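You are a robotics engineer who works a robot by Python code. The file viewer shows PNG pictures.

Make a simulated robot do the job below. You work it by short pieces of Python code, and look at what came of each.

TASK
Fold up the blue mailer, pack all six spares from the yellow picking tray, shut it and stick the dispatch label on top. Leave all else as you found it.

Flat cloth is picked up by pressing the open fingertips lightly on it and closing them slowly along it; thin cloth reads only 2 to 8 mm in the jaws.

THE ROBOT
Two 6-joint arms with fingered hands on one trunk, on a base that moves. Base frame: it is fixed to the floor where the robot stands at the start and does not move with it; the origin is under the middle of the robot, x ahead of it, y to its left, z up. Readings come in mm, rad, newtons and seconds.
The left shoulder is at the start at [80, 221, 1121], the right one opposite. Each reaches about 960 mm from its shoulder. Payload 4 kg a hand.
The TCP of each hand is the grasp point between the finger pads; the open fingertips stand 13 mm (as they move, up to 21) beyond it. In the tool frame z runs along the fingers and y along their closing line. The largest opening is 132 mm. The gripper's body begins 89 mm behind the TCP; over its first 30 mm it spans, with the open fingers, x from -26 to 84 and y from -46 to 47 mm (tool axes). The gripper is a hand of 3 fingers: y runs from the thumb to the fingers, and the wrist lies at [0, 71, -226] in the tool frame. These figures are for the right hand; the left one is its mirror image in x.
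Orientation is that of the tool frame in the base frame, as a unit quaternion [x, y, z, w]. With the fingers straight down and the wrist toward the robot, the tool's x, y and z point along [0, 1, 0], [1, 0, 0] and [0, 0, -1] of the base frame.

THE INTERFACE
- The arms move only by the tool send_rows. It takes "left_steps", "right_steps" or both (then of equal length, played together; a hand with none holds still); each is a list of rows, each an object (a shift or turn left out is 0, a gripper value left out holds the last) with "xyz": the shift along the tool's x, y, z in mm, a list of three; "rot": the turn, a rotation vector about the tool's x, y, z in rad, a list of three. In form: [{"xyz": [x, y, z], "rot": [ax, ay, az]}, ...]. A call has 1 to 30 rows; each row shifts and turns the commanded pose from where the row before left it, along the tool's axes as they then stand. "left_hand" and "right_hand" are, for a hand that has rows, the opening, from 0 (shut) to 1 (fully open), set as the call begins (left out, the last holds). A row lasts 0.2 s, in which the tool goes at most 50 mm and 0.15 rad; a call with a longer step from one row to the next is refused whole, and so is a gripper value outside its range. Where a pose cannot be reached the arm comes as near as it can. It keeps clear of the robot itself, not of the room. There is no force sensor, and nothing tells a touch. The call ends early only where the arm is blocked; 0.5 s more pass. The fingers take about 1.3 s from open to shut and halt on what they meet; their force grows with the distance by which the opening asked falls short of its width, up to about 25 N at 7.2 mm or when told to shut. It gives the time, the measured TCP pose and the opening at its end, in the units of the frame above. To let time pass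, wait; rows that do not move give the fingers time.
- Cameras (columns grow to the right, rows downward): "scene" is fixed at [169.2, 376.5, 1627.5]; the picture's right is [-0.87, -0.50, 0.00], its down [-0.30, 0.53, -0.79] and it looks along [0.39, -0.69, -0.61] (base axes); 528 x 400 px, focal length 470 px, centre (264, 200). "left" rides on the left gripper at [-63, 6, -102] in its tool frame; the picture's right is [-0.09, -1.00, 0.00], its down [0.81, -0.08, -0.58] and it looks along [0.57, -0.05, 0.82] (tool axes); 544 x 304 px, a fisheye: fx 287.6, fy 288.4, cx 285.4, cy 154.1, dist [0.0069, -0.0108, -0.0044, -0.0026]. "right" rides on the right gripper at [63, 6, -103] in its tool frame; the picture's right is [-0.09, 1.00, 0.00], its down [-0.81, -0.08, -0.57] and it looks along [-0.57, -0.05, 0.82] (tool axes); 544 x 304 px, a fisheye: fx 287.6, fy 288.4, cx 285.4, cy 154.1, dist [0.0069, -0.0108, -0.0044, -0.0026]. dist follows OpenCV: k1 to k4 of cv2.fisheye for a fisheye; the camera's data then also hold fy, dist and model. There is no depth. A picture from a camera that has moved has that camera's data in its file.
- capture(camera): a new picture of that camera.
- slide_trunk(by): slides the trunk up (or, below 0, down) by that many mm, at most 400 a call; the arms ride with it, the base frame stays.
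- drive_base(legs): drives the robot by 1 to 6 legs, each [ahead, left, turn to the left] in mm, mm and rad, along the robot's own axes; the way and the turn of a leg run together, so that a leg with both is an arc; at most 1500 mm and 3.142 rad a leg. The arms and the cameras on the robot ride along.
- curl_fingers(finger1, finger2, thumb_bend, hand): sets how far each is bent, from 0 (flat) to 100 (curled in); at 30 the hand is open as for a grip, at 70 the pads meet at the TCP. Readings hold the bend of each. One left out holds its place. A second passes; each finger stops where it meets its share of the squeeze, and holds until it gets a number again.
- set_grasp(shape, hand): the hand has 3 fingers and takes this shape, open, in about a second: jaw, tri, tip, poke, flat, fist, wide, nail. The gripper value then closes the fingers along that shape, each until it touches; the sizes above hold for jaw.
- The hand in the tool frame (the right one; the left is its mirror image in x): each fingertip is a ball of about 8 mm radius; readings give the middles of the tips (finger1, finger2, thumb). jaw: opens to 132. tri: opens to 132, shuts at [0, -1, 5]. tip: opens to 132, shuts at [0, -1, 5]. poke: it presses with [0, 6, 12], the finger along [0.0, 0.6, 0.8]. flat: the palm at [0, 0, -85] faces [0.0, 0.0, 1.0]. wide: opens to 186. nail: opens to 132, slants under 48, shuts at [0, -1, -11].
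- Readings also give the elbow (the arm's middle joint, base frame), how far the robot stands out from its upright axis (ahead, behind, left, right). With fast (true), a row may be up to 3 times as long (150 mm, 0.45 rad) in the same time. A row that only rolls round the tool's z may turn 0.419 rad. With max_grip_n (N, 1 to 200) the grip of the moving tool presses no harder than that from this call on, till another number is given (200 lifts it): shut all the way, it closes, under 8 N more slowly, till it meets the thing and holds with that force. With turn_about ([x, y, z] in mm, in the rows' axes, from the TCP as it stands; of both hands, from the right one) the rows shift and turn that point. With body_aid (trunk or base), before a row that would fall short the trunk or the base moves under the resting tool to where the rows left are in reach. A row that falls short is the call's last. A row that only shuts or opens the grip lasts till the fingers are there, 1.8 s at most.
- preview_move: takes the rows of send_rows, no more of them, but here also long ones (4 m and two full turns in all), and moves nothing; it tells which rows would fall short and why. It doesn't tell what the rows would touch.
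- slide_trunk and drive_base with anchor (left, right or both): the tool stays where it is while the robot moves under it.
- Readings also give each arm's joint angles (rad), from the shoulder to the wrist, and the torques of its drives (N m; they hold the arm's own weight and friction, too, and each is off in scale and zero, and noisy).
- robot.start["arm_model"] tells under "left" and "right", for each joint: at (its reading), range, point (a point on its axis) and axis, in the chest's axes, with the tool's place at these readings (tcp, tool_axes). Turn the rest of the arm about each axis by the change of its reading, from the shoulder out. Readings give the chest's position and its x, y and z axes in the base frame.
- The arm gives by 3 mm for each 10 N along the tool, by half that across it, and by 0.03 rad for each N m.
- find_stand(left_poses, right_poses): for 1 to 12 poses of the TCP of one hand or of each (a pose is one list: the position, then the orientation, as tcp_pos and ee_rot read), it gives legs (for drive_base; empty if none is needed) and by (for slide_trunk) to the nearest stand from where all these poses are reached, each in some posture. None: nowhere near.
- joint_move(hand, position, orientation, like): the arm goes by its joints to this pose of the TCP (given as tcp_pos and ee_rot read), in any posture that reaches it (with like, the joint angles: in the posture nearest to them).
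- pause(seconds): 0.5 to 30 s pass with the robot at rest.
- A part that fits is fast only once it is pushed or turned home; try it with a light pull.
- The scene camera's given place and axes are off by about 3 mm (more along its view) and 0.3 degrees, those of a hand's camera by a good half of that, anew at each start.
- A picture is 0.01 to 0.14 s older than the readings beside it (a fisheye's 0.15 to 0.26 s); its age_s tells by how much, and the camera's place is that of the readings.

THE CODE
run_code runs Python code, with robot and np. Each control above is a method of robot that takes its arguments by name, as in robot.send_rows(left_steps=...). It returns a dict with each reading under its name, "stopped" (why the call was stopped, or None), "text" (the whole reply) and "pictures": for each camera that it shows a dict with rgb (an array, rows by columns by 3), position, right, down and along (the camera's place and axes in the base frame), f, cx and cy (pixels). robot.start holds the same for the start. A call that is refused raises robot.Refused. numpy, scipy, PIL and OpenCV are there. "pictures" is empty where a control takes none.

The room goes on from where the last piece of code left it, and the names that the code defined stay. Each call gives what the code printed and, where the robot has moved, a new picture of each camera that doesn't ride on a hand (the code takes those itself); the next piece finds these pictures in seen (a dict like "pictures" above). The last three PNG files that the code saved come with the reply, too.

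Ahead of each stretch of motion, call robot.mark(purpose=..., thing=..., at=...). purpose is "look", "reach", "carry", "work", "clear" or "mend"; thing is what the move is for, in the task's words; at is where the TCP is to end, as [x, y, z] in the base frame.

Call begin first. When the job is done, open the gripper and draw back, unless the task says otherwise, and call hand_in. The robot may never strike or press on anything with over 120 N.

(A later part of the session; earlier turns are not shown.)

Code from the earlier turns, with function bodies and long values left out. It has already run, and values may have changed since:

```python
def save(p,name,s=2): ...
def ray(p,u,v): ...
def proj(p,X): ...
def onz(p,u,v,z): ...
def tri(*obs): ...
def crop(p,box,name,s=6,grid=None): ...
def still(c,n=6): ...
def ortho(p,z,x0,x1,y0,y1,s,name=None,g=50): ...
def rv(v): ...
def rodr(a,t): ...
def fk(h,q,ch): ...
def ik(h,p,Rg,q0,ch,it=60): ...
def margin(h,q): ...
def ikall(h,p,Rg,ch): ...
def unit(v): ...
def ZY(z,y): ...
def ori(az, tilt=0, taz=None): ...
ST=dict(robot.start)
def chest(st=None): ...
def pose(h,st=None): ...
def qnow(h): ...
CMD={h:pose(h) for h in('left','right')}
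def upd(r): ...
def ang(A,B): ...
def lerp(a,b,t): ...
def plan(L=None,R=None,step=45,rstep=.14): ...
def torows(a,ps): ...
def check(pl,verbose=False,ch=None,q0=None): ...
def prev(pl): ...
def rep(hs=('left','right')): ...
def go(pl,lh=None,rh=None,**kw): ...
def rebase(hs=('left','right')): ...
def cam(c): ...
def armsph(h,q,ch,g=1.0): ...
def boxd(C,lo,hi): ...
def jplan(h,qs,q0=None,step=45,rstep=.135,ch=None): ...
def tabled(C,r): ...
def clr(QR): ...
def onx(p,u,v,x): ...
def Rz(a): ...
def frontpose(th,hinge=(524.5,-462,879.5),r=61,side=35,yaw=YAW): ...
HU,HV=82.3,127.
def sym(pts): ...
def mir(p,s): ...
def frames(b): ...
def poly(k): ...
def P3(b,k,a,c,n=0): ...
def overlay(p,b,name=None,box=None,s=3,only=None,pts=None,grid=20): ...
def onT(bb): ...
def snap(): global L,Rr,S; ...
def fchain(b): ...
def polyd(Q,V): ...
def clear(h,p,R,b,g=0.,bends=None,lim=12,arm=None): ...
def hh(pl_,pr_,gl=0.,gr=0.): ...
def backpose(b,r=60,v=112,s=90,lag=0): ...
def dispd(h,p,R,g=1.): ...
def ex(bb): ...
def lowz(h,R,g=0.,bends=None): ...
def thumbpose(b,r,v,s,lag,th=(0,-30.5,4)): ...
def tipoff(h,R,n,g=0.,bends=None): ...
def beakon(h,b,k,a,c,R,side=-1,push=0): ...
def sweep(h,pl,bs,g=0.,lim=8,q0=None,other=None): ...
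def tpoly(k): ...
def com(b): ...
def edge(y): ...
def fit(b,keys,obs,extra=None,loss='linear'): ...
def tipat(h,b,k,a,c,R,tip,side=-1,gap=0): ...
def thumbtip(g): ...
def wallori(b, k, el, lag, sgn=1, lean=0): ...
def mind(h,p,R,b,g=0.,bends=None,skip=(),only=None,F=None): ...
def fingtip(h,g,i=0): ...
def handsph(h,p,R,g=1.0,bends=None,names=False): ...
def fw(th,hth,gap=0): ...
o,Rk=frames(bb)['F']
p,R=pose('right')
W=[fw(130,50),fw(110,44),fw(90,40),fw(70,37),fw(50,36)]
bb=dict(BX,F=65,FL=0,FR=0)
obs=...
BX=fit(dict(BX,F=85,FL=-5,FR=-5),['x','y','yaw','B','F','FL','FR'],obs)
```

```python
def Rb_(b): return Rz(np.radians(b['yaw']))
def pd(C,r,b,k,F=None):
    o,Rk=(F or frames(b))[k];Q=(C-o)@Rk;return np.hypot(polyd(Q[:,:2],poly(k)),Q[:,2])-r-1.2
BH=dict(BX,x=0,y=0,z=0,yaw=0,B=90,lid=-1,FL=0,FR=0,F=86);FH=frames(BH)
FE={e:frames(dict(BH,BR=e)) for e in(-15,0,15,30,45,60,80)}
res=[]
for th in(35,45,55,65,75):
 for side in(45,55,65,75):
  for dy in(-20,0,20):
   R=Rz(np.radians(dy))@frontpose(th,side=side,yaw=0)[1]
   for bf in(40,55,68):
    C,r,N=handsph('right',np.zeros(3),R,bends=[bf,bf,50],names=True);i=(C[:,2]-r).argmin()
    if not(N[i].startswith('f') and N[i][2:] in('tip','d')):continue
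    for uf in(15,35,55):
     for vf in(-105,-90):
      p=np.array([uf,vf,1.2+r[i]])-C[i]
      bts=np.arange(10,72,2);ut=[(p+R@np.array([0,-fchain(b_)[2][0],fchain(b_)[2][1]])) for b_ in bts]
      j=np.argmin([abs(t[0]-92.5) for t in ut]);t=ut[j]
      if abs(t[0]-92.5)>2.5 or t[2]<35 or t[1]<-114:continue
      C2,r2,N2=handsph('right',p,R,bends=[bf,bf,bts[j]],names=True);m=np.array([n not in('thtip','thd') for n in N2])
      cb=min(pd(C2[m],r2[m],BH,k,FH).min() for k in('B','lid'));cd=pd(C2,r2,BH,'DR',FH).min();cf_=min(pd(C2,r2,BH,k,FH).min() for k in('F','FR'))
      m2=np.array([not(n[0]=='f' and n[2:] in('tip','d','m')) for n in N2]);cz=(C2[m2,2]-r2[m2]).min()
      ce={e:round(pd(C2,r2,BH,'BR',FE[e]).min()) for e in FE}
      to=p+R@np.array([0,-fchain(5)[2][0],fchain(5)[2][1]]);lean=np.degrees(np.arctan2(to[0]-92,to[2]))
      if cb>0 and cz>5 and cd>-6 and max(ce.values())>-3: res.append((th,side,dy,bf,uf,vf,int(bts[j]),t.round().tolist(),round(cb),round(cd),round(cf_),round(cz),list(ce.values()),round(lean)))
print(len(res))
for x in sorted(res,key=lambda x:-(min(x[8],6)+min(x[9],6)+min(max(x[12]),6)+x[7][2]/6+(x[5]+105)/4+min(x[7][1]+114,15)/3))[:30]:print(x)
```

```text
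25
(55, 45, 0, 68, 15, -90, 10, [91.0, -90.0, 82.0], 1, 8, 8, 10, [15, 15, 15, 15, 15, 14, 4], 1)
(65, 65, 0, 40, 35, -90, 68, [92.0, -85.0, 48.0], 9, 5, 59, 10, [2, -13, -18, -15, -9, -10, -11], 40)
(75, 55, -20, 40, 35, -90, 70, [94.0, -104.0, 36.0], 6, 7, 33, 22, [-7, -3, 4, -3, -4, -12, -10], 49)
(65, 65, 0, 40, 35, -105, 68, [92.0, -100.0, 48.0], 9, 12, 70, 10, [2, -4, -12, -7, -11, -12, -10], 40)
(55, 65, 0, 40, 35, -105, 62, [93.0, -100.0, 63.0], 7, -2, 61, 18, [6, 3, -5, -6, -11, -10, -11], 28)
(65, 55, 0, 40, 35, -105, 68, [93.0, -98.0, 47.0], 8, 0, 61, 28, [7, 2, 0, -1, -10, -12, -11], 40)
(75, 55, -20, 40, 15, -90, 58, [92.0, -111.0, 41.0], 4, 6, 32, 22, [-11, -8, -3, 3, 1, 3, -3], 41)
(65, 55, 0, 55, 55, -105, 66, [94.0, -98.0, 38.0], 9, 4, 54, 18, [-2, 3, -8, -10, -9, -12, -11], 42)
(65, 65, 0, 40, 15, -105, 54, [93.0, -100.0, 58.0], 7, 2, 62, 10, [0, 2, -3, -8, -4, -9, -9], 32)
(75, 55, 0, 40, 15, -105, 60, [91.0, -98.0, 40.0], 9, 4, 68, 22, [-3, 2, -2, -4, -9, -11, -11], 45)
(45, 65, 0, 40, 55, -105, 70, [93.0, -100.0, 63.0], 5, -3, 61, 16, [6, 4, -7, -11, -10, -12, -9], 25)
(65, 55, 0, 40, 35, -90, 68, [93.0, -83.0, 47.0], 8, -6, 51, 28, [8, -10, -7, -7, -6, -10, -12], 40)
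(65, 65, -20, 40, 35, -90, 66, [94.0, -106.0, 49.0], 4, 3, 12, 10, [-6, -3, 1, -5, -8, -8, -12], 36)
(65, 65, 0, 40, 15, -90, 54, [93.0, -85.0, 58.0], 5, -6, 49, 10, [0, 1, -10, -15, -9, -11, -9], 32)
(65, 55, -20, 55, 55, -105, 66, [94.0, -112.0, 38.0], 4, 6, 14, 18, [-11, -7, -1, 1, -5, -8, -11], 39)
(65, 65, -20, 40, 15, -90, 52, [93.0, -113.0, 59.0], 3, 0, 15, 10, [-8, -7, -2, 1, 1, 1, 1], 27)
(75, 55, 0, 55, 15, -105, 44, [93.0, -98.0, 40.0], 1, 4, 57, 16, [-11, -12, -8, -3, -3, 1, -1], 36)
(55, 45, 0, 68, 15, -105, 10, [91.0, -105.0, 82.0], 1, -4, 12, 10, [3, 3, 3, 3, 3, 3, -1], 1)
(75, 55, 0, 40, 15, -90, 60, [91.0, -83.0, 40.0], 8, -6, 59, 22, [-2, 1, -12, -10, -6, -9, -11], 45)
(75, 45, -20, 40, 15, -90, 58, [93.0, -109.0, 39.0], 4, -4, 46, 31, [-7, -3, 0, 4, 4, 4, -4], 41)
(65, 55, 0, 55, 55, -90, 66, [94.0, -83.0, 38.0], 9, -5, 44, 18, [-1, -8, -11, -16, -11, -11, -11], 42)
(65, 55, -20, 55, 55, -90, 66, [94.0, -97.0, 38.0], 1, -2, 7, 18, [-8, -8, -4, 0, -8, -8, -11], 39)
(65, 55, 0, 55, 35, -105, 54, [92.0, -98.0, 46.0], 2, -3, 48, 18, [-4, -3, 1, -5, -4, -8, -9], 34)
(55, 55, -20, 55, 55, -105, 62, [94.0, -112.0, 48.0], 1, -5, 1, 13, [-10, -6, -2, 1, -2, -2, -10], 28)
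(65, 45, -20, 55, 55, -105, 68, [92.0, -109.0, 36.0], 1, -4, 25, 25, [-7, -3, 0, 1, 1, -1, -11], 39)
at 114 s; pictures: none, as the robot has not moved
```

```python
import inspect
snap()
from PIL import Image
def savep(p,name,s=2):
    im=Image.fromarray(p['rgb']); im=im.resize((im.width*s,im.height*s),Image.LANCZOS); im.save(name)
savep(S,'s.png'); savep(L,'l.png'); savep(Rr,'r.png')
print(BX)
for n in ['PAN','HU','HV','B0']: print(n,globals()[n])
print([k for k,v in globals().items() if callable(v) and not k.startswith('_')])
print({k:v for k,v in ST.items() if k not in('pictures','text')})
```

```text
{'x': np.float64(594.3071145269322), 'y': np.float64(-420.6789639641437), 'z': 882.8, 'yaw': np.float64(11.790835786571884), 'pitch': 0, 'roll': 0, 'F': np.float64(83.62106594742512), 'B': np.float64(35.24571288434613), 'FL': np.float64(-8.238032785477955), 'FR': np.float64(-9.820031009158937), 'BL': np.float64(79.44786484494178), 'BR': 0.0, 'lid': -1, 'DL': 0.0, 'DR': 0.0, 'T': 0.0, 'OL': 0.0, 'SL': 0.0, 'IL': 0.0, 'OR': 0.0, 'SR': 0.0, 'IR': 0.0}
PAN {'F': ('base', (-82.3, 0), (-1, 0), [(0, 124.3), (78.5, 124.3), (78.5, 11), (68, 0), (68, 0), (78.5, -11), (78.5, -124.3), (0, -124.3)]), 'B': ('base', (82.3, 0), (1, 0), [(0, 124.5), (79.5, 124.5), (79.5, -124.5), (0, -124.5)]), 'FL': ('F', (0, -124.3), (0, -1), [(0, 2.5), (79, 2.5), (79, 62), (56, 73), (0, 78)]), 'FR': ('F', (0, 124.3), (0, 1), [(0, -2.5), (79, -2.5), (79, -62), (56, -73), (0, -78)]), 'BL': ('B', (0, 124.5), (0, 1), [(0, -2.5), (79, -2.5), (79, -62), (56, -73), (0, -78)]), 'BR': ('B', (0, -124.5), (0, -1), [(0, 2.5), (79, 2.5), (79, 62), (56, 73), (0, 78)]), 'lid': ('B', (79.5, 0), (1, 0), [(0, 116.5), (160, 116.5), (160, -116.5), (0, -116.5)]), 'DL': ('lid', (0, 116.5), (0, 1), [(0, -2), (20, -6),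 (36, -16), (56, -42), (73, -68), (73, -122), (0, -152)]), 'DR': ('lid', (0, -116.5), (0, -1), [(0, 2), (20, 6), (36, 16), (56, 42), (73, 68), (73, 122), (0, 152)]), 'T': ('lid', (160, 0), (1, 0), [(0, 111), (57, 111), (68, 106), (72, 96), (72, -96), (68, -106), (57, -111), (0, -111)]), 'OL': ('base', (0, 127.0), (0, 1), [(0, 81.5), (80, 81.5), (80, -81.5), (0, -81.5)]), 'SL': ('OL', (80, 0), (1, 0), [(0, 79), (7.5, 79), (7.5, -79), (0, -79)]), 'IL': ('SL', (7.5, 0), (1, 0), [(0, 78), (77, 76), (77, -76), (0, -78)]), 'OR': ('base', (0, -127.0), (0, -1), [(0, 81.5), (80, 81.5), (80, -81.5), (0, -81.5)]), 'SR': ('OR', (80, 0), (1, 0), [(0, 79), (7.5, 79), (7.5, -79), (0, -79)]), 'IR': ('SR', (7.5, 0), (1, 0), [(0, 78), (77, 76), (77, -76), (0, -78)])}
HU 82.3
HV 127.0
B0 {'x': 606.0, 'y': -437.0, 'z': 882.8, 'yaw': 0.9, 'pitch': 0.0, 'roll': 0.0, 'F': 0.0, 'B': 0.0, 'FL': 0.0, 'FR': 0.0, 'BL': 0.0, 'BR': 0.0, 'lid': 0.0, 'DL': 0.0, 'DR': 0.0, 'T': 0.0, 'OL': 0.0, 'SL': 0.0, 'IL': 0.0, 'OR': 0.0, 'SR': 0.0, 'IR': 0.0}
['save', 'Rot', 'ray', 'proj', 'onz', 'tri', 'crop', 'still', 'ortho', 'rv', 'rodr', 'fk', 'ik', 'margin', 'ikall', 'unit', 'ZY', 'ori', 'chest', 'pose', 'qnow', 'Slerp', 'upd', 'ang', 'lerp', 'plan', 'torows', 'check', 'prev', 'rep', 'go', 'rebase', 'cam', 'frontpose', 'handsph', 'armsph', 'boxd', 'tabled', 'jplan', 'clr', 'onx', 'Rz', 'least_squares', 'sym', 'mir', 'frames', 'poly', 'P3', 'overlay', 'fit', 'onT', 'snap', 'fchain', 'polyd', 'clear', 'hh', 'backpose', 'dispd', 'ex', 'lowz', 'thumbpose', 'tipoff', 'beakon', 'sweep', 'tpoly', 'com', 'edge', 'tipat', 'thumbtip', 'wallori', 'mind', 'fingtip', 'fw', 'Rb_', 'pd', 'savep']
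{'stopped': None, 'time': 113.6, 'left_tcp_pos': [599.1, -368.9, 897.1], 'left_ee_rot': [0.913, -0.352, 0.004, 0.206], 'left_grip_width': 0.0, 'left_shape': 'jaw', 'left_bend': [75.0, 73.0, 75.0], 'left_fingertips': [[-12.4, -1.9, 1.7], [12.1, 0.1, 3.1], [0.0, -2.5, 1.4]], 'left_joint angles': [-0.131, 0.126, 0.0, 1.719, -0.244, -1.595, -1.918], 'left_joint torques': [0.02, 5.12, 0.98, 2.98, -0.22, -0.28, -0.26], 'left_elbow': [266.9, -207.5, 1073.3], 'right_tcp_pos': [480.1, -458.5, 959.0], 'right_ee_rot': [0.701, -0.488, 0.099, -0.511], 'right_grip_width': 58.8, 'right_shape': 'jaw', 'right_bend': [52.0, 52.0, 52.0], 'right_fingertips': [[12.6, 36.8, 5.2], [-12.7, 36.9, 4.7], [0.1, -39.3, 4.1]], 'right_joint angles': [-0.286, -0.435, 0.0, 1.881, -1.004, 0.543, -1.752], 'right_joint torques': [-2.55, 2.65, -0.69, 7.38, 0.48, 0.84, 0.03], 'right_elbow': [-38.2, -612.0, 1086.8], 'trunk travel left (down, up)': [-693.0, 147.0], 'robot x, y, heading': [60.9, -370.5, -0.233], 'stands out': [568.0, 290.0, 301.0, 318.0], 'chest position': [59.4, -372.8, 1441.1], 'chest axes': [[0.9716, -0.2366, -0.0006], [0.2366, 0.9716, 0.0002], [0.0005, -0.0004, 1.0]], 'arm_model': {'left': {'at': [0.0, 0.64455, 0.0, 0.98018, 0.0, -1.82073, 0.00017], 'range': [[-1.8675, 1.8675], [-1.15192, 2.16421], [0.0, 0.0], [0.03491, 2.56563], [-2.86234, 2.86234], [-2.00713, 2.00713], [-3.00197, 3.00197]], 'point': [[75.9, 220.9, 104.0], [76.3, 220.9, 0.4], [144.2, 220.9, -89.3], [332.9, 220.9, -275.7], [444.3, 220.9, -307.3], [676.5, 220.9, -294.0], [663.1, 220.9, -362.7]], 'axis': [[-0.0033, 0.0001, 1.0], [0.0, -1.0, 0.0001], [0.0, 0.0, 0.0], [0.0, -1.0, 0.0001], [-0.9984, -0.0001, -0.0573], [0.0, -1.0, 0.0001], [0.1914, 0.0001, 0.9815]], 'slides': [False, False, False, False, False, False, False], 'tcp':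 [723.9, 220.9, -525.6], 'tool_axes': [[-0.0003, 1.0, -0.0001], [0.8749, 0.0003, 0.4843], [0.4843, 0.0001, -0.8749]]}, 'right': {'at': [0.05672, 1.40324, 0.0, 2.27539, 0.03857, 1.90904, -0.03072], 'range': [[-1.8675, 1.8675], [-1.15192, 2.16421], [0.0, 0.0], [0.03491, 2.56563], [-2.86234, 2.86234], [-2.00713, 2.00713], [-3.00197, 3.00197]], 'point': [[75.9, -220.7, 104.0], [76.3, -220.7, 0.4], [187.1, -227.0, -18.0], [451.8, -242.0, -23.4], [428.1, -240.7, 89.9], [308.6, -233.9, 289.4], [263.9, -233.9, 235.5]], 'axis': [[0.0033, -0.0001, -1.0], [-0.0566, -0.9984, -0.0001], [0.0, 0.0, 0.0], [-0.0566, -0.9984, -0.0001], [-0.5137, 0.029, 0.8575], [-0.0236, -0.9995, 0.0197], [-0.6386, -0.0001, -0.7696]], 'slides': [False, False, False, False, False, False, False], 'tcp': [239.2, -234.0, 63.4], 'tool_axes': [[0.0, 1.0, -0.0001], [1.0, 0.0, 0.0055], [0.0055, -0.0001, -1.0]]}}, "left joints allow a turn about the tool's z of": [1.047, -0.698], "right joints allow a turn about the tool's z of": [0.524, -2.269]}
at 114 s; pictures: s.png, l.png, r.png
```

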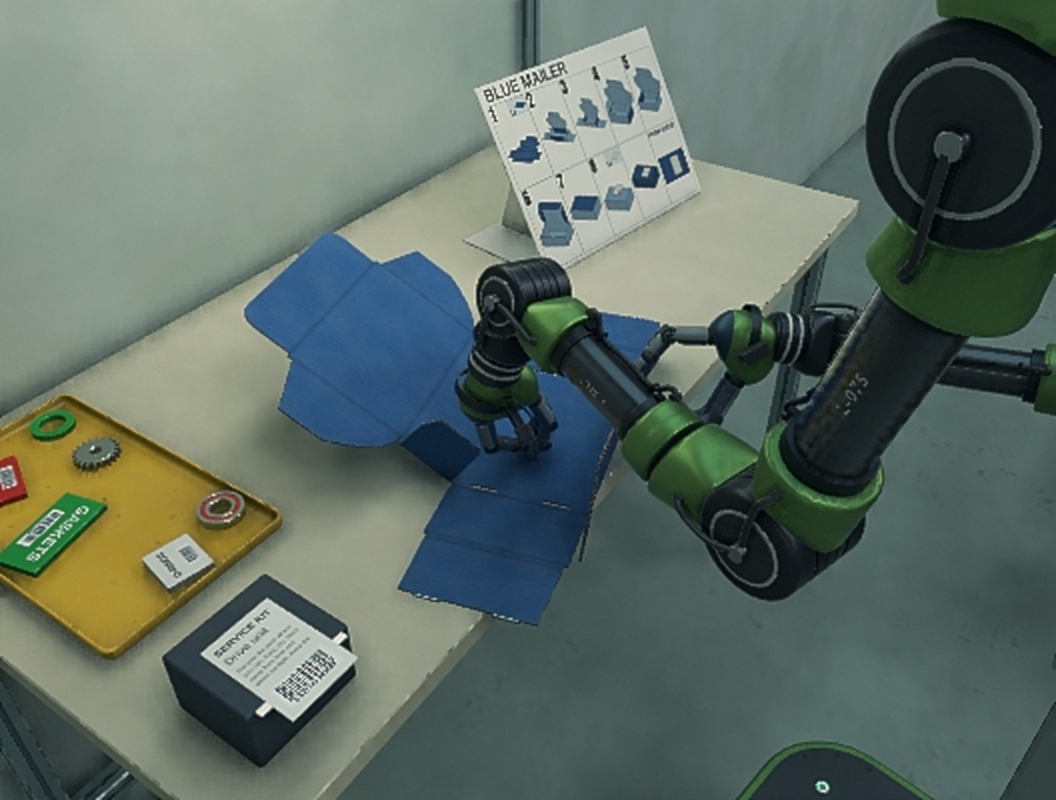

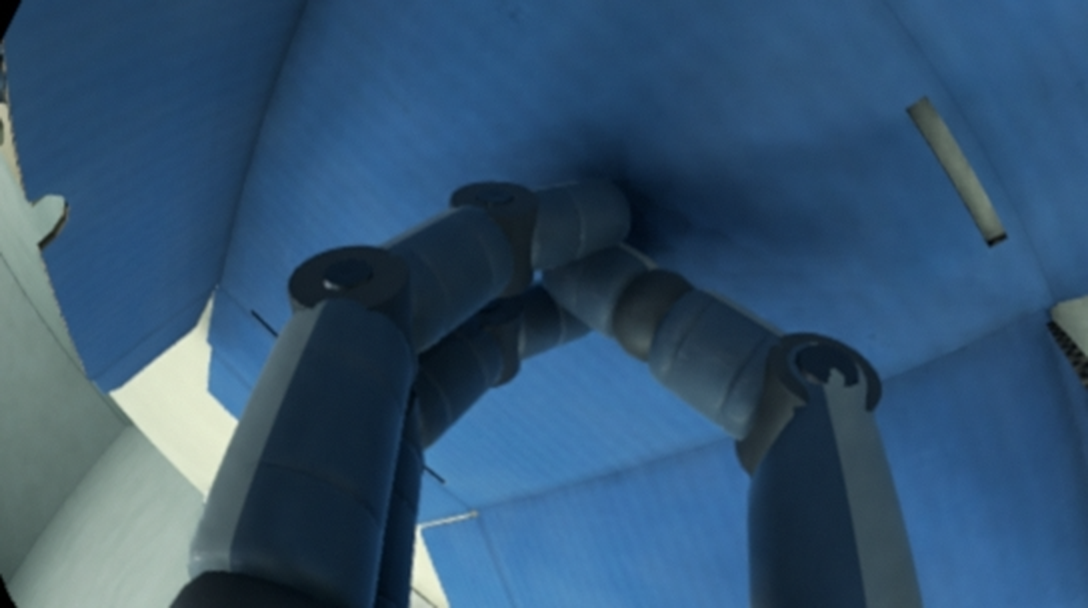

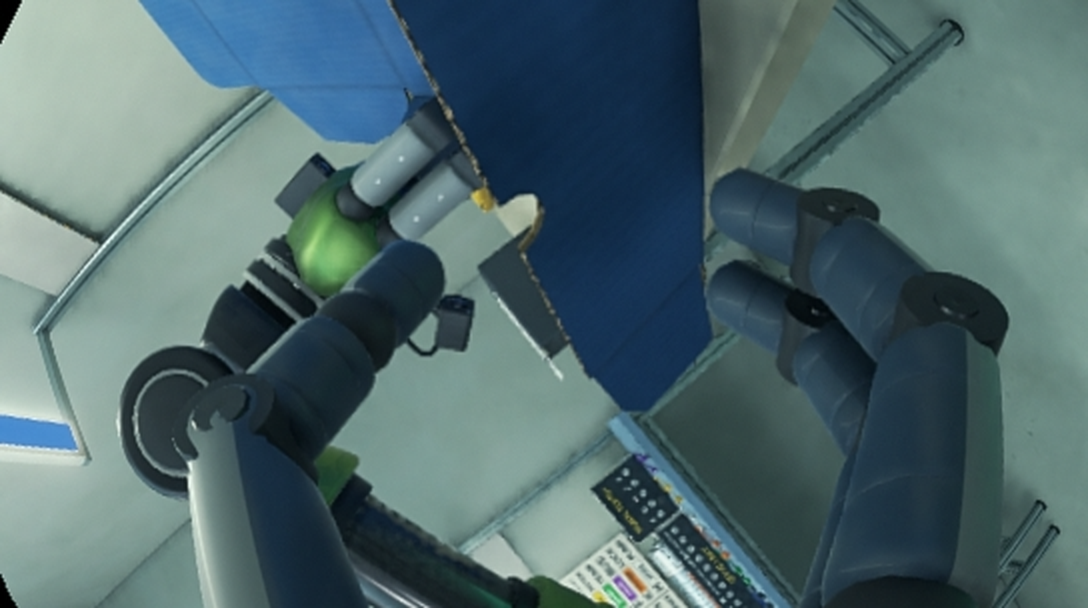

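```python
print(chest(), com(BX))
def bw(p,R=None,b=None):
    o,Rb=frames(b or BX)['base']
    return (o+Rb@np.array(p,float), Rb@R) if R is not None else o+Rb@np.array(p,float)
def wb(p,b=None):
    o,Rb=frames(b or BX)['base'];return (np.array(p,float)-o)@Rb
def hor(az,pitch,roll=0):
    a,t=np.radians([az,pitch]);z=np.array([np.cos(a)*np.cos(t),np.sin(a)*np.cos(t),-np.sin(t)]);y=np.array([np.cos(a)*np.sin(t),np.sin(a)*np.sin(t),np.cos(t)])
    return rv(z*np.radians(roll))@ZY(z,y)
def attip(p,R,tip): return np.array(p,float)-R@np.array(tip,float),R
def stance(x,y,hd,z=1441): return (np.array([x-1.5,y-2,z],float),Rz(np.radians(hd)))
def chain(h,ps,ch,q0,n=4,start=None):
    q=np.array(q0);mm=9;me=0;m6=9;out=[];a=start or fk(h,q,ch)[:2]
    for b in ps:
        k=max(2,int(max(np.linalg.norm(b[0]-a[0])/60,ang(a[1],b[1])/.25)))
        for j in range(k):
            p,R=lerp(a,b,(j+1)/k);q,e=ik(h,p,R,q,ch,it=25);mm=min(mm,margin(h,q));me=max(me,e);m6=min(m6,abs(q[4]))
        out.append(q);a=b
    return mm,me,m6,out
LP=[bw(*x) for x in [((-180,177,48),ori(180)),((-108,134,48),ori(180)),((-84,70,48),ori(180)),((-84,120,130),ori(-130)),attip((-45,275,-12),hor(-60,15),(0,-75,4)),attip((10,135,140),hor(-80,10),(0,-75,4)),((20,140,90),hor(-90,0)),((15,100,60),hor(-90,45)),((10,123,25),hor(-90,90))]]
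Rhook=frontpose(65,side=60,yaw=0)[1]
RP=[bw(*x) for x in [((0,-60,110),ori(180)),((0,-60,13),ori(180)),((40,-180,130),Rhook),((80,-100,45),Rhook)]]
res=[]
for x in (40,100,150):
  for y in (-360,-420,-480):
    for hd in (-13,0,10,20):
      for z in (1441,1380):
        ch=stance(x,y,hd,z)
        a=chain('left',LP,ch,qnow('left'));b=chain('right',RP,ch,qnow('right'))
        res.append((min(a[0],b[0])-max(a[1],b[1])*.02,x,y,hd,z,round(a[0],2),round(a[1],1),round(a[2],2),round(b[0],2),round(b[1],1),round(b[2],2)))
for r in sorted(res,reverse=True)[:15]:print(r)
```

```text
(array([  59.4, -372.8, 1441.1]), array([[ 0.97,  0.24,  0.  ],
       [-0.24,  0.97, -0.  ],
       [-0.  ,  0.  ,  1.  ]])) [ 668.63 -405.95  924.5 ]
(np.float64(-1.7753670312744176), 40, -360, 20, 1380, np.float64(0.0), np.float64(41.6), np.float64(1.52), np.float64(0.0), np.float64(88.8), np.float64(0.51))
(np.float64(-1.7758679786645277), 40, -360, 20, 1441, np.float64(0.02), np.float64(0.1), np.float64(1.37), np.float64(0.0), np.float64(88.8), np.float64(0.5))
(np.float64(-1.9091418501572284), 100, -360, 20, 1380, np.float64(0.0), np.float64(79.3), np.float64(1.59), np.float64(0.0), np.float64(95.5), np.float64(0.48))
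(np.float64(-1.9112840282381742), 100, -360, 20, 1441, np.float64(0.0), np.float64(26.6), np.float64(1.44), np.float64(0.0), np.float64(95.6), np.float64(0.47))
(np.float64(-1.999699614083153), 40, -360, 10, 1380, np.float64(0.0), np.float64(64.5), np.float64(1.57), np.float64(0.0), np.float64(100.0), np.float64(0.52))
(np.float64(-2.00239945954512), 40, -360, 10, 1441, np.float64(0.0), np.float64(12.1), np.float64(1.42), np.float64(0.0), np.float64(100.1), np.float64(0.5))
(np.float64(-2.0743445794474176), 150, -360, 20, 1441, np.float64(0.0), np.float64(59.7), np.float64(1.47), np.float64(0.0), np.float64(103.7), np.float64(0.44))
(np.float64(-2.109902874251668), 40, -360, 0, 1380, np.float64(0.0), np.float64(90.5), np.float64(1.6), np.float64(0.0), np.float64(105.5), np.float64(0.5))
(np.float64(-2.1163453519966304), 40, -360, 0, 1441, np.float64(0.0), np.float64(38.3), np.float64(1.44), np.float64(0.0), np.float64(105.8), np.float64(0.48))
(np.float64(-2.122152741551378), 40, -360, -13, 1441, np.float64(0.0), np.float64(60.3), np.float64(1.44), np.float64(0.0), np.float64(106.1), np.float64(0.45))
(np.float64(-2.155442744674046), 100, -360, 10, 1380, np.float64(0.0), np.float64(106.6), np.float64(1.6), np.float64(0.0), np.float64(107.8), np.float64(0.5))
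(np.float64(-2.170668436823035), 100, -360, 10, 1441, np.float64(0.0), np.float64(53.2), np.float64(1.46), np.float64(0.0), np.float64(108.5), np.float64(0.48))
(np.float64(-2.266544754419153), 40, -360, -13, 1380, np.float64(0.0), np.float64(113.3), np.float64(1.61), np.float64(0.0), np.float64(106.0), np.float64(0.47))
(np.float64(-2.2718242830301367), 150, -360, 20, 1380, np.float64(0.0), np.float64(113.6), np.float64(1.59), np.float64(0.0), np.float64(103.5), np.float64(0.45))
(np.float64(-2.2741698179406162), 100, -360, -13, 1441, np.float64(0.0), np.float64(91.0), np.float64(1.48), np.float64(0.0), np.float64(113.7), np.float64(0.44))
at 114 s; pictures: none, as the robot has not moved
```

```python
for st in [(61,-370,-13,1441),(50,-420,10,1441),(50,-420,10,1540)]:
    ch=stance(*st);print('STANCE',st)
    for i,(p,R) in enumerate(RP): print(' R',i,[q.round(2).tolist() for q in ikall('right',p,R,ch)])
    for i,(p,R) in enumerate(LP): print(' L',i,[q.round(2).tolist() for q in ikall('left',p,R,ch)])
```

```text
STANCE (61, -370, -13, 1441)
 R 0 []
 R 1 []
 R 2 [[0.14, 0.49, 1.05, 1.5, -1.3, 2.48], [0.14, 0.49, 1.05, -1.64, 1.3, -0.66]]
 R 3 [[-0.02, 0.6, 0.62, 1.65, -1.14, 2.13], [-0.02, 0.6, 0.62, -1.49, 1.14, -1.02]]
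 L 0 [[-0.54, -0.54, 2.38, -0.57, -1.43, -2.21], [-0.54, -0.54, 2.38, 2.58, 1.43, 0.94]]
 L 1 [[-0.4, -0.31, 2.23, -0.5, -1.44, -2.36], [-0.4, -0.31, 2.23, 2.64, 1.44, 0.78]]
 L 2 [[-0.48, -0.13, 2.08, -0.54, -1.49, -2.31], [-0.48, -0.13, 2.08, 2.61, 1.49, 0.83]]
 L 3 []
 L 4 [[0.91, -0.38, 2.04, 0.61, -1.61, -1.48], [0.91, -0.38, 2.04, -2.53, 1.61, 1.66]]
 L 5 [[0.46, -0.07, 2.17, 0.73, -1.88, -1.11], [0.46, -0.07, 2.17, -2.41, 1.88, 2.03]]
 L 6 [[0.54, -0.02, 1.64, 0.87, -1.68, -1.61], [0.54, -0.02, 1.64, -2.27, 1.68, 1.54]]
 L 7 [[0.13, 0.03, 1.89, 0.09, -1.9, -1.24]]
 L 8 []
STANCE (50, -420, 10, 1441)
 R 0 []
 R 1 [[-0.16, 0.05, 1.78, -0.09, -1.14, -3.0]]
 R 2 [[0.56, 0.25, 1.43, 1.47, -1.33, 2.6], [0.56, 0.25, 1.43, -1.68, 1.33, -0.54]]
 R 3 [[0.37, 0.27, 1.14, 1.56, -1.12, 2.34], [0.37, 0.27, 1.14, -1.58, 1.12, -0.8]]
 L 0 [[-0.62, -0.32, 2.25, -0.41, -1.35, -2.52], [-0.62, -0.32, 2.25, 2.73, 1.35, 0.62]]
 L 1 [[-0.59, -0.09, 2.04, -0.39, -1.37, -2.56], [-0.59, -0.09, 2.04, 2.75, 1.37, 0.58]]
 L 2 [[-0.69, 0.06, 1.88, -0.44, -1.39, -2.47], [-0.69, 0.06, 1.88, 2.7, 1.39, 0.67]]
 L 3 [[-0.65, 0.19, 1.96, -0.78, -2.0, -1.98], [-0.65, 0.19, 1.96, 2.36, 2.0, 1.16]]
 L 4 [[0.36, -0.14, 1.83, 0.6, -1.56, -1.34], [0.36, -0.14, 1.83, -2.55, 1.56, 1.81]]
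 L 5 [[0.04, 0.18, 1.87, 0.72, -1.84, -1.13], [0.04, 0.18, 1.87, -2.42, 1.84, 2.01]]
 L 6 [[0.11, 0.25, 1.29, 0.87, -1.62, -1.64], [0.11, 0.25, 1.29, -2.27, 1.62, 1.5]]
 L 7 [[-0.22, 0.28, 1.57, 0.09, -1.83, -1.3]]
 L 8 []
STANCE (50, -420, 10, 1540)
 R 0 [[-0.16, 0.05, 1.78, -0.09, -1.14, -3.0]]
 R 1 [[-0.16, 0.05, 1.49, -0.11, -0.86, -2.96]]
 R 2 [[0.56, 0.3, 1.06, 1.55, -1.31, 2.28], [0.56, 0.3, 1.06, -1.6, 1.31, -0.86]]
 R 3 [[0.37, 0.5, 0.44, 1.78, -1.17, 1.83], [0.37, 0.5, 0.44, -1.36, 1.17, -1.32]]
 L 0 [[-0.62, -0.35, 1.98, -0.45, -1.08, -2.39], [-0.62, -0.35, 1.97, 2.69, 1.08, 0.75]]
 L 1 [[-0.59, -0.13, 1.79, -0.43, -1.1, -2.43], [-0.59, -0.13, 1.78, 2.71, 1.1, 0.71]]
 L 2 [[-0.69, 0.03, 1.62, -0.48, -1.14, -2.33], [-0.69, 0.03, 1.62, 2.66, 1.14, 0.81]]
 L 3 [[-0.65, 0.1, 1.77, -0.72, -1.8, -1.78], [-0.65, 0.1, 1.77, 2.42, 1.8, 1.36]]
 L 4 [[0.36, -0.1, 1.51, 0.62, -1.33, -1.5], [0.36, -0.1, 1.51, -2.52, 1.33, 1.64]]
 L 5 [[0.04, 0.12, 1.65, 0.69, -1.63, -1.31], [0.04, 0.12, 1.65, -2.45, 1.63, 1.83]]
 L 6 [[0.11, 0.36, 0.84, 0.89, -1.39, -1.91], [0.11, 0.36, 0.84, -2.25, 1.39, 1.23]]
 L 7 [[-0.22, 0.27, 1.29, 0.09, -1.55, -1.32]]
 L 8 [[-0.51, 0.47, 0.94, -0.6, -1.78, -1.05], [-0.51, 0.47, 0.93, 2.54, 1.78, 2.1]]
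at 114 s; pictures: none, as the robot has not moved
```

```python
def level(h,R,g):
    # roll about tool x so that thumb tip and lowest fingertip are level
    best=None
    for a in np.arange(-25,25,.25):
        R2=R@rv(np.array([np.radians(a),0,0]));t=(R2@np.array(thumbtip(g)))[2];f=min((R2@np.array(fingtip(h,g,i)))[2] for i in(0,1))
        if best is None or abs(t-f)<best[0]:best=(abs(t-f),R2)
    return best[1]
def onbase(h,u,v,R,g,push=0): return np.array([u,v,1.2-push-lowz(h,R,g)]),R
for st in [(50,-420,10,1500),(50,-420,10,1540),(90,-420,10,1540),(50,-380,5,1540)]:
    ch=stance(*st);print('STANCE',st)
    a=chain('left',[LP[0],LP[1],LP[2]]+LP[4:],ch,qnow('left'));print(' left',np.round(a[:3],2),a[3][-1])
    for side in(20,35):
      for dz in(0,20):
        R=level('right',Rz(np.radians(dz))@frontpose(90,side=side,yaw=0)[1],.8);H=bw(*onbase('right',0,-60,R,.8))
        ps=[(H[0]+[0,0,110],H[1]),H,(H[0]+[0,0,110],H[1])]+RP[2:]
        b=chain('right',ps,ch,qnow('right'));print(' right',side,dz,np.round(b[:3],2),b[3][1],b[3][-1],clear('right',*H,BX,.8,lim=20))
```

```text
STANCE (50, -420, 10, 1500)
 left [0.12 0.07 1.19] [-0.51  0.45  1.1  -0.62 -1.89 -1.13]
 right 20 0 [0.05 0.08 0.52] [ 0.03  0.05  1.58 -2.77  0.99 -0.04] [ 0.37  0.36  0.83 -1.47  1.13 -1.05] ['base:f1tip 0i', 'F:f1m 13i', 'B:thtip 15i', 'table:f1tip 2']
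 right 20 20 [0.26 0.08 0.64] [ 0.07  0.14  1.47 -2.55  1.15 -0.44] [ 0.37  0.36  0.83 -1.47  1.13 -1.05] ['base:f1tip 0i', 'F:f2tip 14i', 'B:thtip 19i', 'table:f1tip 2']
 right 35 0 [0.35 0.08 0.58] [ 0.16  0.1   1.45 -2.43  1.05 -0.19] [ 0.37  0.36  0.83 -1.47  1.13 -1.05] ['base:thtip 0i', 'F:f1tip 13i', 'B:thtip 15i', 'table:thtip 2']
 right 35 20 [0.5  0.08 0.71] [ 0.16  0.24  1.26 -2.32  1.26 -0.5 ] [ 0.37  0.36  0.83 -1.47  1.13 -1.05] ['base:thtip 0i', 'F:f2tip 15i', 'B:thd 20i', 'table:thtip 2']
STANCE (50, -420, 10, 1540)
 left [0.23 0.08 1.08] [-0.51  0.47  0.93 -0.6  -1.78 -1.05]
 right 20 0 [0.06 0.04 0.51] [ 0.03  0.07  1.45 -2.73  0.88 -0.1 ] [ 0.37  0.5   0.44 -1.36  1.17 -1.32] ['base:f1tip 0i', 'F:f1m 13i', 'B:thtip 15i', 'table:f1tip 2']
 right 20 20 [0.27 0.05 0.64] [ 0.07  0.16  1.34 -2.52  1.06 -0.52] [ 0.37  0.5   0.44 -1.36  1.17 -1.32] ['base:f1tip 0i', 'F:f2tip 14i', 'B:thtip 19i', 'table:f1tip 2']
 right 35 0 [0.37 0.07 0.58] [ 0.16  0.12  1.31 -2.37  0.96 -0.29] [ 0.37  0.5   0.44 -1.36  1.17 -1.32] ['base:thtip 0i', 'F:f1tip 13i', 'B:thtip 15i', 'table:thtip 2']
 right 35 20 [0.4  0.07 0.7 ] [ 0.16  0.27  1.1  -2.28  1.18 -0.6 ] [ 0.37  0.5   0.44 -1.36  1.17 -1.32] ['base:thtip 0i', 'F:f2tip 15i', 'B:thd 20i', 'table:thtip 2']
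STANCE (90, -420, 10, 1540)
 left [0.15 0.08 1.09] [-0.54  0.34  1.14 -0.6  -1.85 -1.07]
 right 20 0 [0.05 0.04 0.5 ] [ 0.02 -0.04  1.57 -2.75  0.89 -0.07] [ 0.39  0.29  0.79 -1.44  1.16 -1.16] ['base:f1tip 0i', 'F:f1m 13i', 'B:thtip 15i', 'table:f1tip 2']
 right 20 20 [0.26 0.04 0.62] [ 0.05  0.04  1.48 -2.53  1.07 -0.49] [ 0.39  0.29  0.79 -1.44  1.16 -1.16] ['base:f1tip 0i', 'F:f2tip 14i', 'B:thtip 19i', 'table:f1tip 2']
 right 35 0 [0.37 0.05 0.57] [ 0.16  0.01  1.44 -2.39  0.97 -0.27] [ 0.39  0.29  0.79 -1.44  1.16 -1.16] ['base:thtip 0i', 'F:f1tip 13i', 'B:thtip 15i', 'table:thtip 2']
 right 35 20 [0.51 0.06 0.69] [ 0.16  0.15  1.27 -2.29  1.2  -0.57] [ 0.39  0.29  0.79 -1.44  1.16 -1.16] ['base:thtip 0i', 'F:f2tip 15i', 'B:thd 20i', 'table:thtip 2']
STANCE (50, -380, 5, 1540)
 left [0.18 0.07 1.16] [-0.5   0.45  0.97 -0.57 -1.83 -0.99]
 right 20 0 [ 0.   13.69  0.54] [ 0.02  0.11  1.4  -2.68  0.91 -0.2 ] [ 0.34  0.73  0.03 -1.32  1.24 -1.51] ['base:f1tip 0i', 'F:f1m 13i', 'B:thtip 15i', 'table:f1tip 2']
 right 20 20 [ 0.   13.69  0.66] [ 0.05  0.2   1.28 -2.49  1.09 -0.59] [ 0.34  0.73  0.03 -1.32  1.24 -1.51] ['base:f1tip 0i', 'F:f2tip 14i', 'B:thtip 19i', 'table:f1tip 2']
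 right 35 0 [ 0.   13.69  0.61] [ 0.14  0.18  1.23 -2.34  0.99 -0.36] [ 0.34  0.73  0.03 -1.32  1.24 -1.51] ['base:thtip 0i', 'F:f1tip 13i', 'B:thtip 15i', 'table:thtip 2']
 right 35 20 [ 0.   13.69  0.73] [ 0.14  0.34  1.01 -2.27  1.2  -0.67] [ 0.34  0.73  0.03 -1.32  1.24 -1.51] ['base:thtip 0i', 'F:f2tip 15i', 'B:thd 20i', 'table:thtip 2']
at 114 s; pictures: none, as the robot has not moved
```

```python
def legto(x,y,hd):
    bx,by,bh=ST['robot x, y, heading'];d=Rz(-bh)[:2,:2]@np.array([x-bx,y-by]);return [float(d[0]),float(d[1]),float(np.radians(hd)-bh)]
def ride(P,x,y,hd,t=1,dz=0):
    bx,by,bh=ST['robot x, y, heading'];Rd=Rz((np.radians(hd)-bh)*t);o=np.array([bx,by,0]);o2=o+np.array([x-bx,y-by,0])*t
    return o2+Rd@(P[0]-o)+[0,0,dz],Rd@P[1]
for dz in(0,30,60,95):
    print(dz,[clear(h,pose(h)[0]+[0,0,dz],pose(h)[1],BX,g,lim=25) for h,g in(('left',0),('right',.45))])
for t in np.linspace(0,1,7):
    print(round(t,2),[(wb(ride(pose(h),60,-425,10,t,95)[0]).round().tolist(),clear(h,*ride(pose(h),60,-425,10,t,95),BX,g,lim=30)) for h,g in(('left',0),('right',.45))])
```

```text
0 [['base:f1tip 2i', 'table:f1tip 4'], ['F:thtip 17o']]
30 [[], []]
60 [[], []]
95 [[], []]
0.0 [([15.0, 50.0, 109.0], []), ([-120.0, -14.0, 171.0], [])]
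0.17 [([19.0, 77.0, 109.0], []), ([-111.0, 4.0, 171.0], [])]
0.33 [([21.0, 104.0, 109.0], []), ([-104.0, 23.0, 171.0], [])]
0.5 [([20.0, 132.0, 109.0], []), ([-99.0, 43.0, 171.0], [])]
0.67 [([17.0, 160.0, 109.0], []), ([-96.0, 62.0, 171.0], [])]
0.83 [([11.0, 187.0, 109.0], []), ([-95.0, 83.0, 171.0], [])]
1.0 [([3.0, 214.0, 109.0], []), ([-96.0, 103.0, 171.0], [])]
at 114 s; pictures: none, as the robot has not moved
```

```python
robot.mark(purpose='reach',thing='front-left ear of the blue mailer',at=bw((3,214,109)).round().tolist())
upd(robot.slide_trunk(by=95))
upd(robot.drive_base(legs=[legto(60,-425,10)]))
rebase();rep()
print(ST['robot x, y, heading'],ST['chest position'],ST['time'])
snap()
overlay(S,BX,'s.png',s=2);overlay(L,BX,'l.png',s=2);overlay(Rr,BX,'r.png',s=2)
```

```text
left tcp [ 563.9 -213.8  987.2] dev [0. 0. 0.] rotdev [0.0, 0.0, 0.0] grip 0.0 q [-0.13  0.12  1.71 -0.24 -1.58 -1.92]
right tcp [ 489.1 -340.1 1052. ] dev [0. 0. 0.] rotdev [0.0, 0.0, 0.0] grip 58.8 q [-0.29 -0.44  1.88 -1.    0.54 -1.76]
[68.0, -426.3, 0.162] [71.0, -427.2, 1536.3] 116.8
at 117 s; pictures: scene, s.png, l.png, r.png
```

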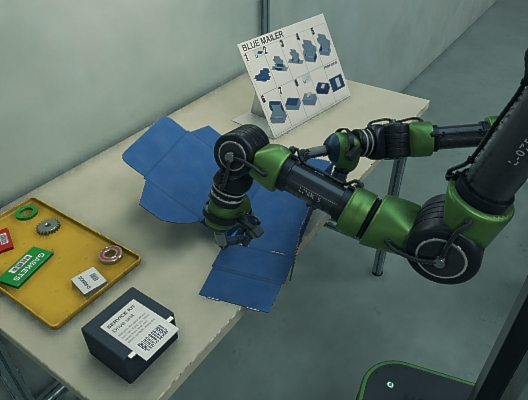

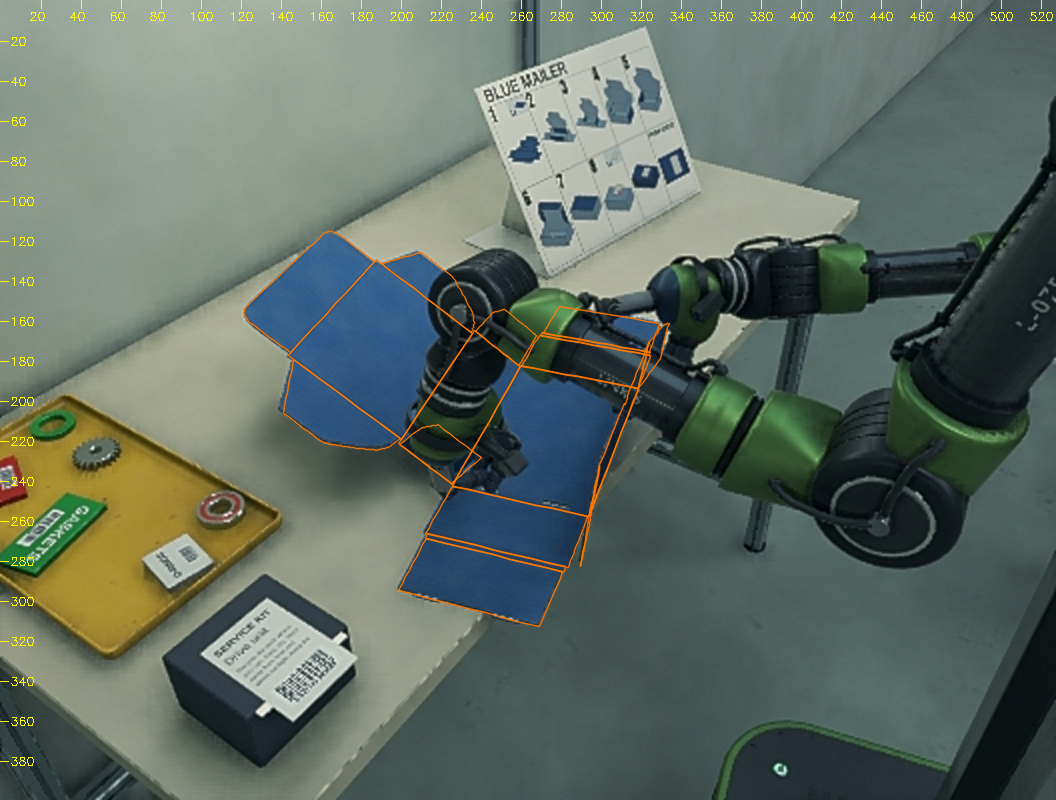

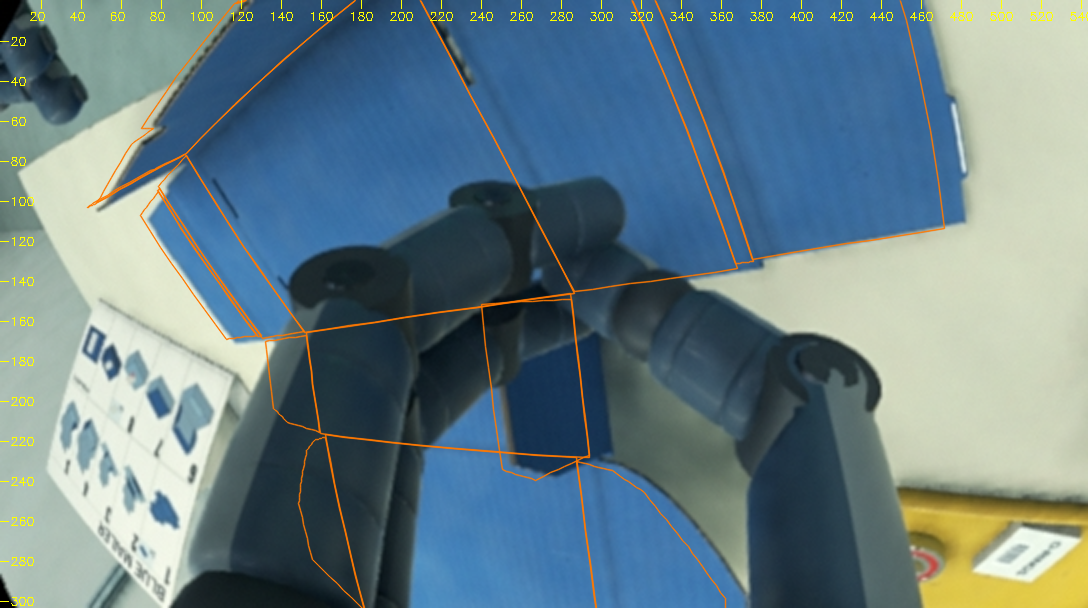

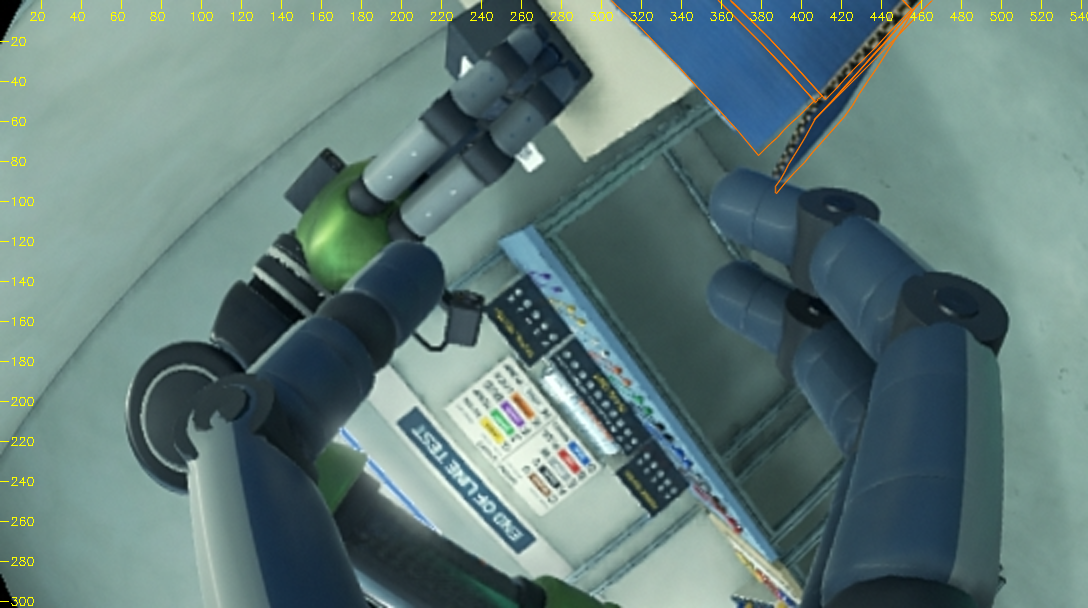

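```python
snap();overlay(L,BX,'l.png',s=2)
RH1=level('right',Rz(np.radians(8))@frontpose(90,side=33,yaw=0)[1],.8)
H1=bw(*onbase('right',-2,-40,RH1,.8))
print(clear('right',*H1,BX,.8,lim=25))
def earpath(b,k,eps,a=55,z=45,gap=10.,g=1.,R=None):
    # thumb tip centre on the outer face of ear k at height z over the base
    bb=dict(b,**{k:eps});sg=1 if k in('FL','BL') else -1
    return P3(bb,k,a,z*(1 if k in('FL','BR') else -1),-gap)
for e in(-8,45,90,135,160): print(e,wb(earpath(BX,'FL',e)).round())
RL1=bw((0,0,0),ori(180))[1]
t0=earpath(BX,'FL',-8,gap=24)
P0=attip(t0,RL1,thumbtip(1.))
pl=plan(L=[(P0[0]+[15,10,62],lerp(CMD['left'],P0,.85)[1]),P0],R=[(H1[0]+[-5,-5,95],H1[1]),(H1[0]+[0,0,8],H1[1])])
check(pl)
sweep('left',pl['left'],BX,1.,lim=20);sweep('right',pl['right'],BX,.8,lim=20)
print([hh(a,b,1.,.8)[0] for a,b in zip(pl['left'],pl['right'])])
```

```text
['base:thtip -0i', 'F:f2tip 12i', 'B:thtip 18i', 'table:thtip 2']
-8 [-105.  177.   43.]
45 [-56. 170.  48.]
90 [-33. 134.  51.]
135 [-42.  92.  50.]
160 [-59.  76.  48.]
left rows 10 margin 0.37 err 0.0 jump 0.11 |q6|min 1.09 elbow zmin 1160 q [-0.67 -0.44  2.04 -0.49 -1.09 -2.31]
right rows 10 margin 0.38 err 0.1 jump 0.39 |q6|min 0.55 elbow zmin 1160 q [ 0.08  0.09  1.4  -2.41  1.03 -0.31]
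0 [ 542. -222.  988.] m0.45  [] 
1 [ 519. -230.  988.] m0.48  [] 
2 [ 497. -238.  989.] m0.51  [] 
3 [ 474. -246.  989.] m0.55  [] 
4 [ 452. -254.  990.] m0.51  [] 
5 [ 430. -262.  990.] m0.46  [] 
6 [ 407. -270.  991.] m0.41  [] 
7 [ 385. -278.  991.] m0.37  [] 
8 [ 377. -283.  960.] m0.44  ['FL:thtip 3o'] 
9 [ 370. -288.  929.] m0.52  ['FL:thtip 15o'] 
0 [ 502. -356. 1045.] m0.66  [] 
1 [ 516. -371. 1038.] m0.64  [] 
2 [ 529. -387. 1030.] m0.63  ['F:f1tip 20o'] 
3 [ 542. -403. 1023.] m0.64  ['F:f1tip 17o'] 
4 [ 556. -418. 1016.] m0.64  ['F:f1tip 17i'] 
5 [ 569. -434. 1009.] m0.53  ['F:f1tip 18i'] 
6 [ 582. -450. 1002.] m0.45  [] 
7 [ 596. -465.  995.] m0.38  [] 
8 [ 598. -463.  951.] m0.41  ['F:f2tip 15i'] 
9 [ 601. -460.  908.] m0.46  ['base:thtip 8i', 'F:f2tip 13i', 'table:thtip 10'] 
[66, 70, 79, 104, 136, 173, 201, 221, 212, 205]
at 117 s; pictures: l.png
```

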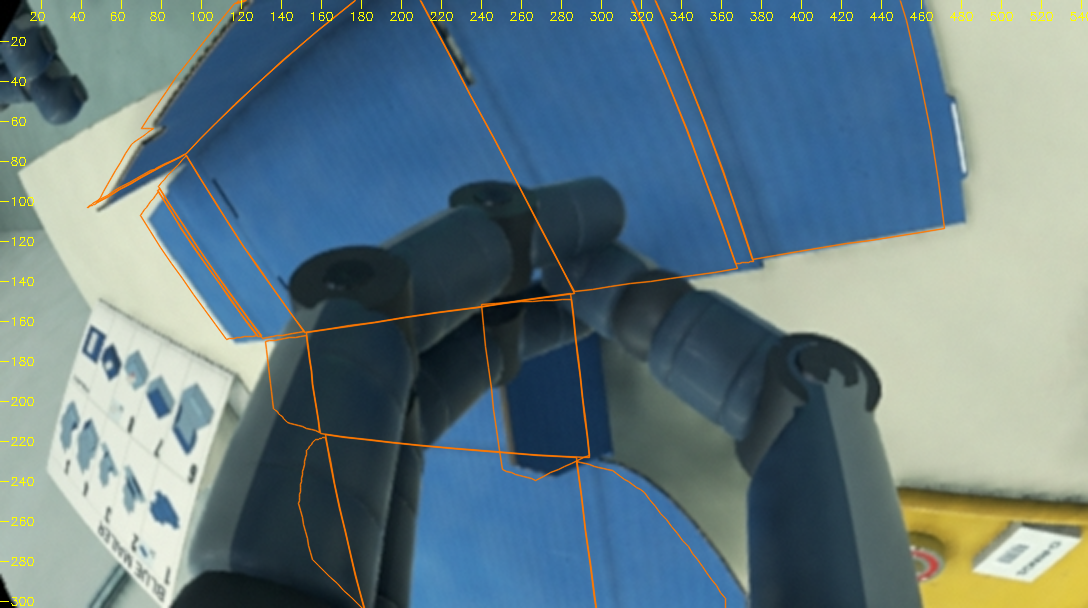

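```python
t0=earpath(BX,'FL',-8,gap=27);P0=attip(t0,RL1,thumbtip(1.))
pl=plan(L=[(P0[0]+[3,3,66],lerp(CMD['left'],P0,.9)[1]),P0],R=[(H1[0]+[-3,-3,105],H1[1]),(H1[0]+[0,0,8],H1[1])])
check(pl);sweep('left',pl['left'],BX,1.,lim=20)
robot.mark(purpose='reach',thing='front-left ear and base of the blue mailer',at=P0[0].round().tolist())
go(pl,lh=1.,rh=.8)
snap();overlay(S,BX,'s.png',s=2);overlay(L,BX,'l.png',s=2);overlay(Rr,BX,'r.png',s=2)
```

```text
left rows 11 margin 0.33 err 0.0 jump 0.10 |q6|min 1.10 elbow zmin 1160 q [-0.68 -0.45  2.05 -0.5  -1.1  -2.3 ]
right rows 11 margin 0.37 err 0.1 jump 0.39 |q6|min 0.55 elbow zmin 1160 q [ 0.08  0.09  1.4  -2.41  1.03 -0.31]
0 [ 540. -223.  988.] m0.45  [] 
1 [ 515. -232.  989.] m0.48  [] 
2 [ 491. -241.  990.] m0.51  [] 
3 [ 467. -250.  991.] m0.55  [] 
4 [ 443. -259.  992.] m0.48  [] 
5 [ 419. -268.  993.] m0.43  [] 
6 [ 394. -277.  994.] m0.38  [] 
7 [ 370. -286.  995.] m0.33  [] 
8 [ 369. -287.  973.] m0.39  ['FL:thtip 15o'] 
9 [ 368. -288.  951.] m0.46  ['FL:thtip 14o'] 
10 [ 367. -289.  929.] m0.52  ['FL:thtip 18o'] 
left tcp [ 367.3 -286.7  927.5] dev [ 0.1  2.6 -1.2] rotdev [-0.006, -0.001, 0.005] grip 131.8 q [-0.68 -0.45  2.05 -0.5  -1.09 -2.29]
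right tcp [ 598.7 -460.   907.4] dev [-1.8  0.2 -0.1] rotdev [-0.0, -0.005, -0.003] grip 104.3 q [ 0.07  0.08  1.41 -2.41  1.03 -0.31]
at 120 s; pictures: scene, s.png, l.png, r.png
```

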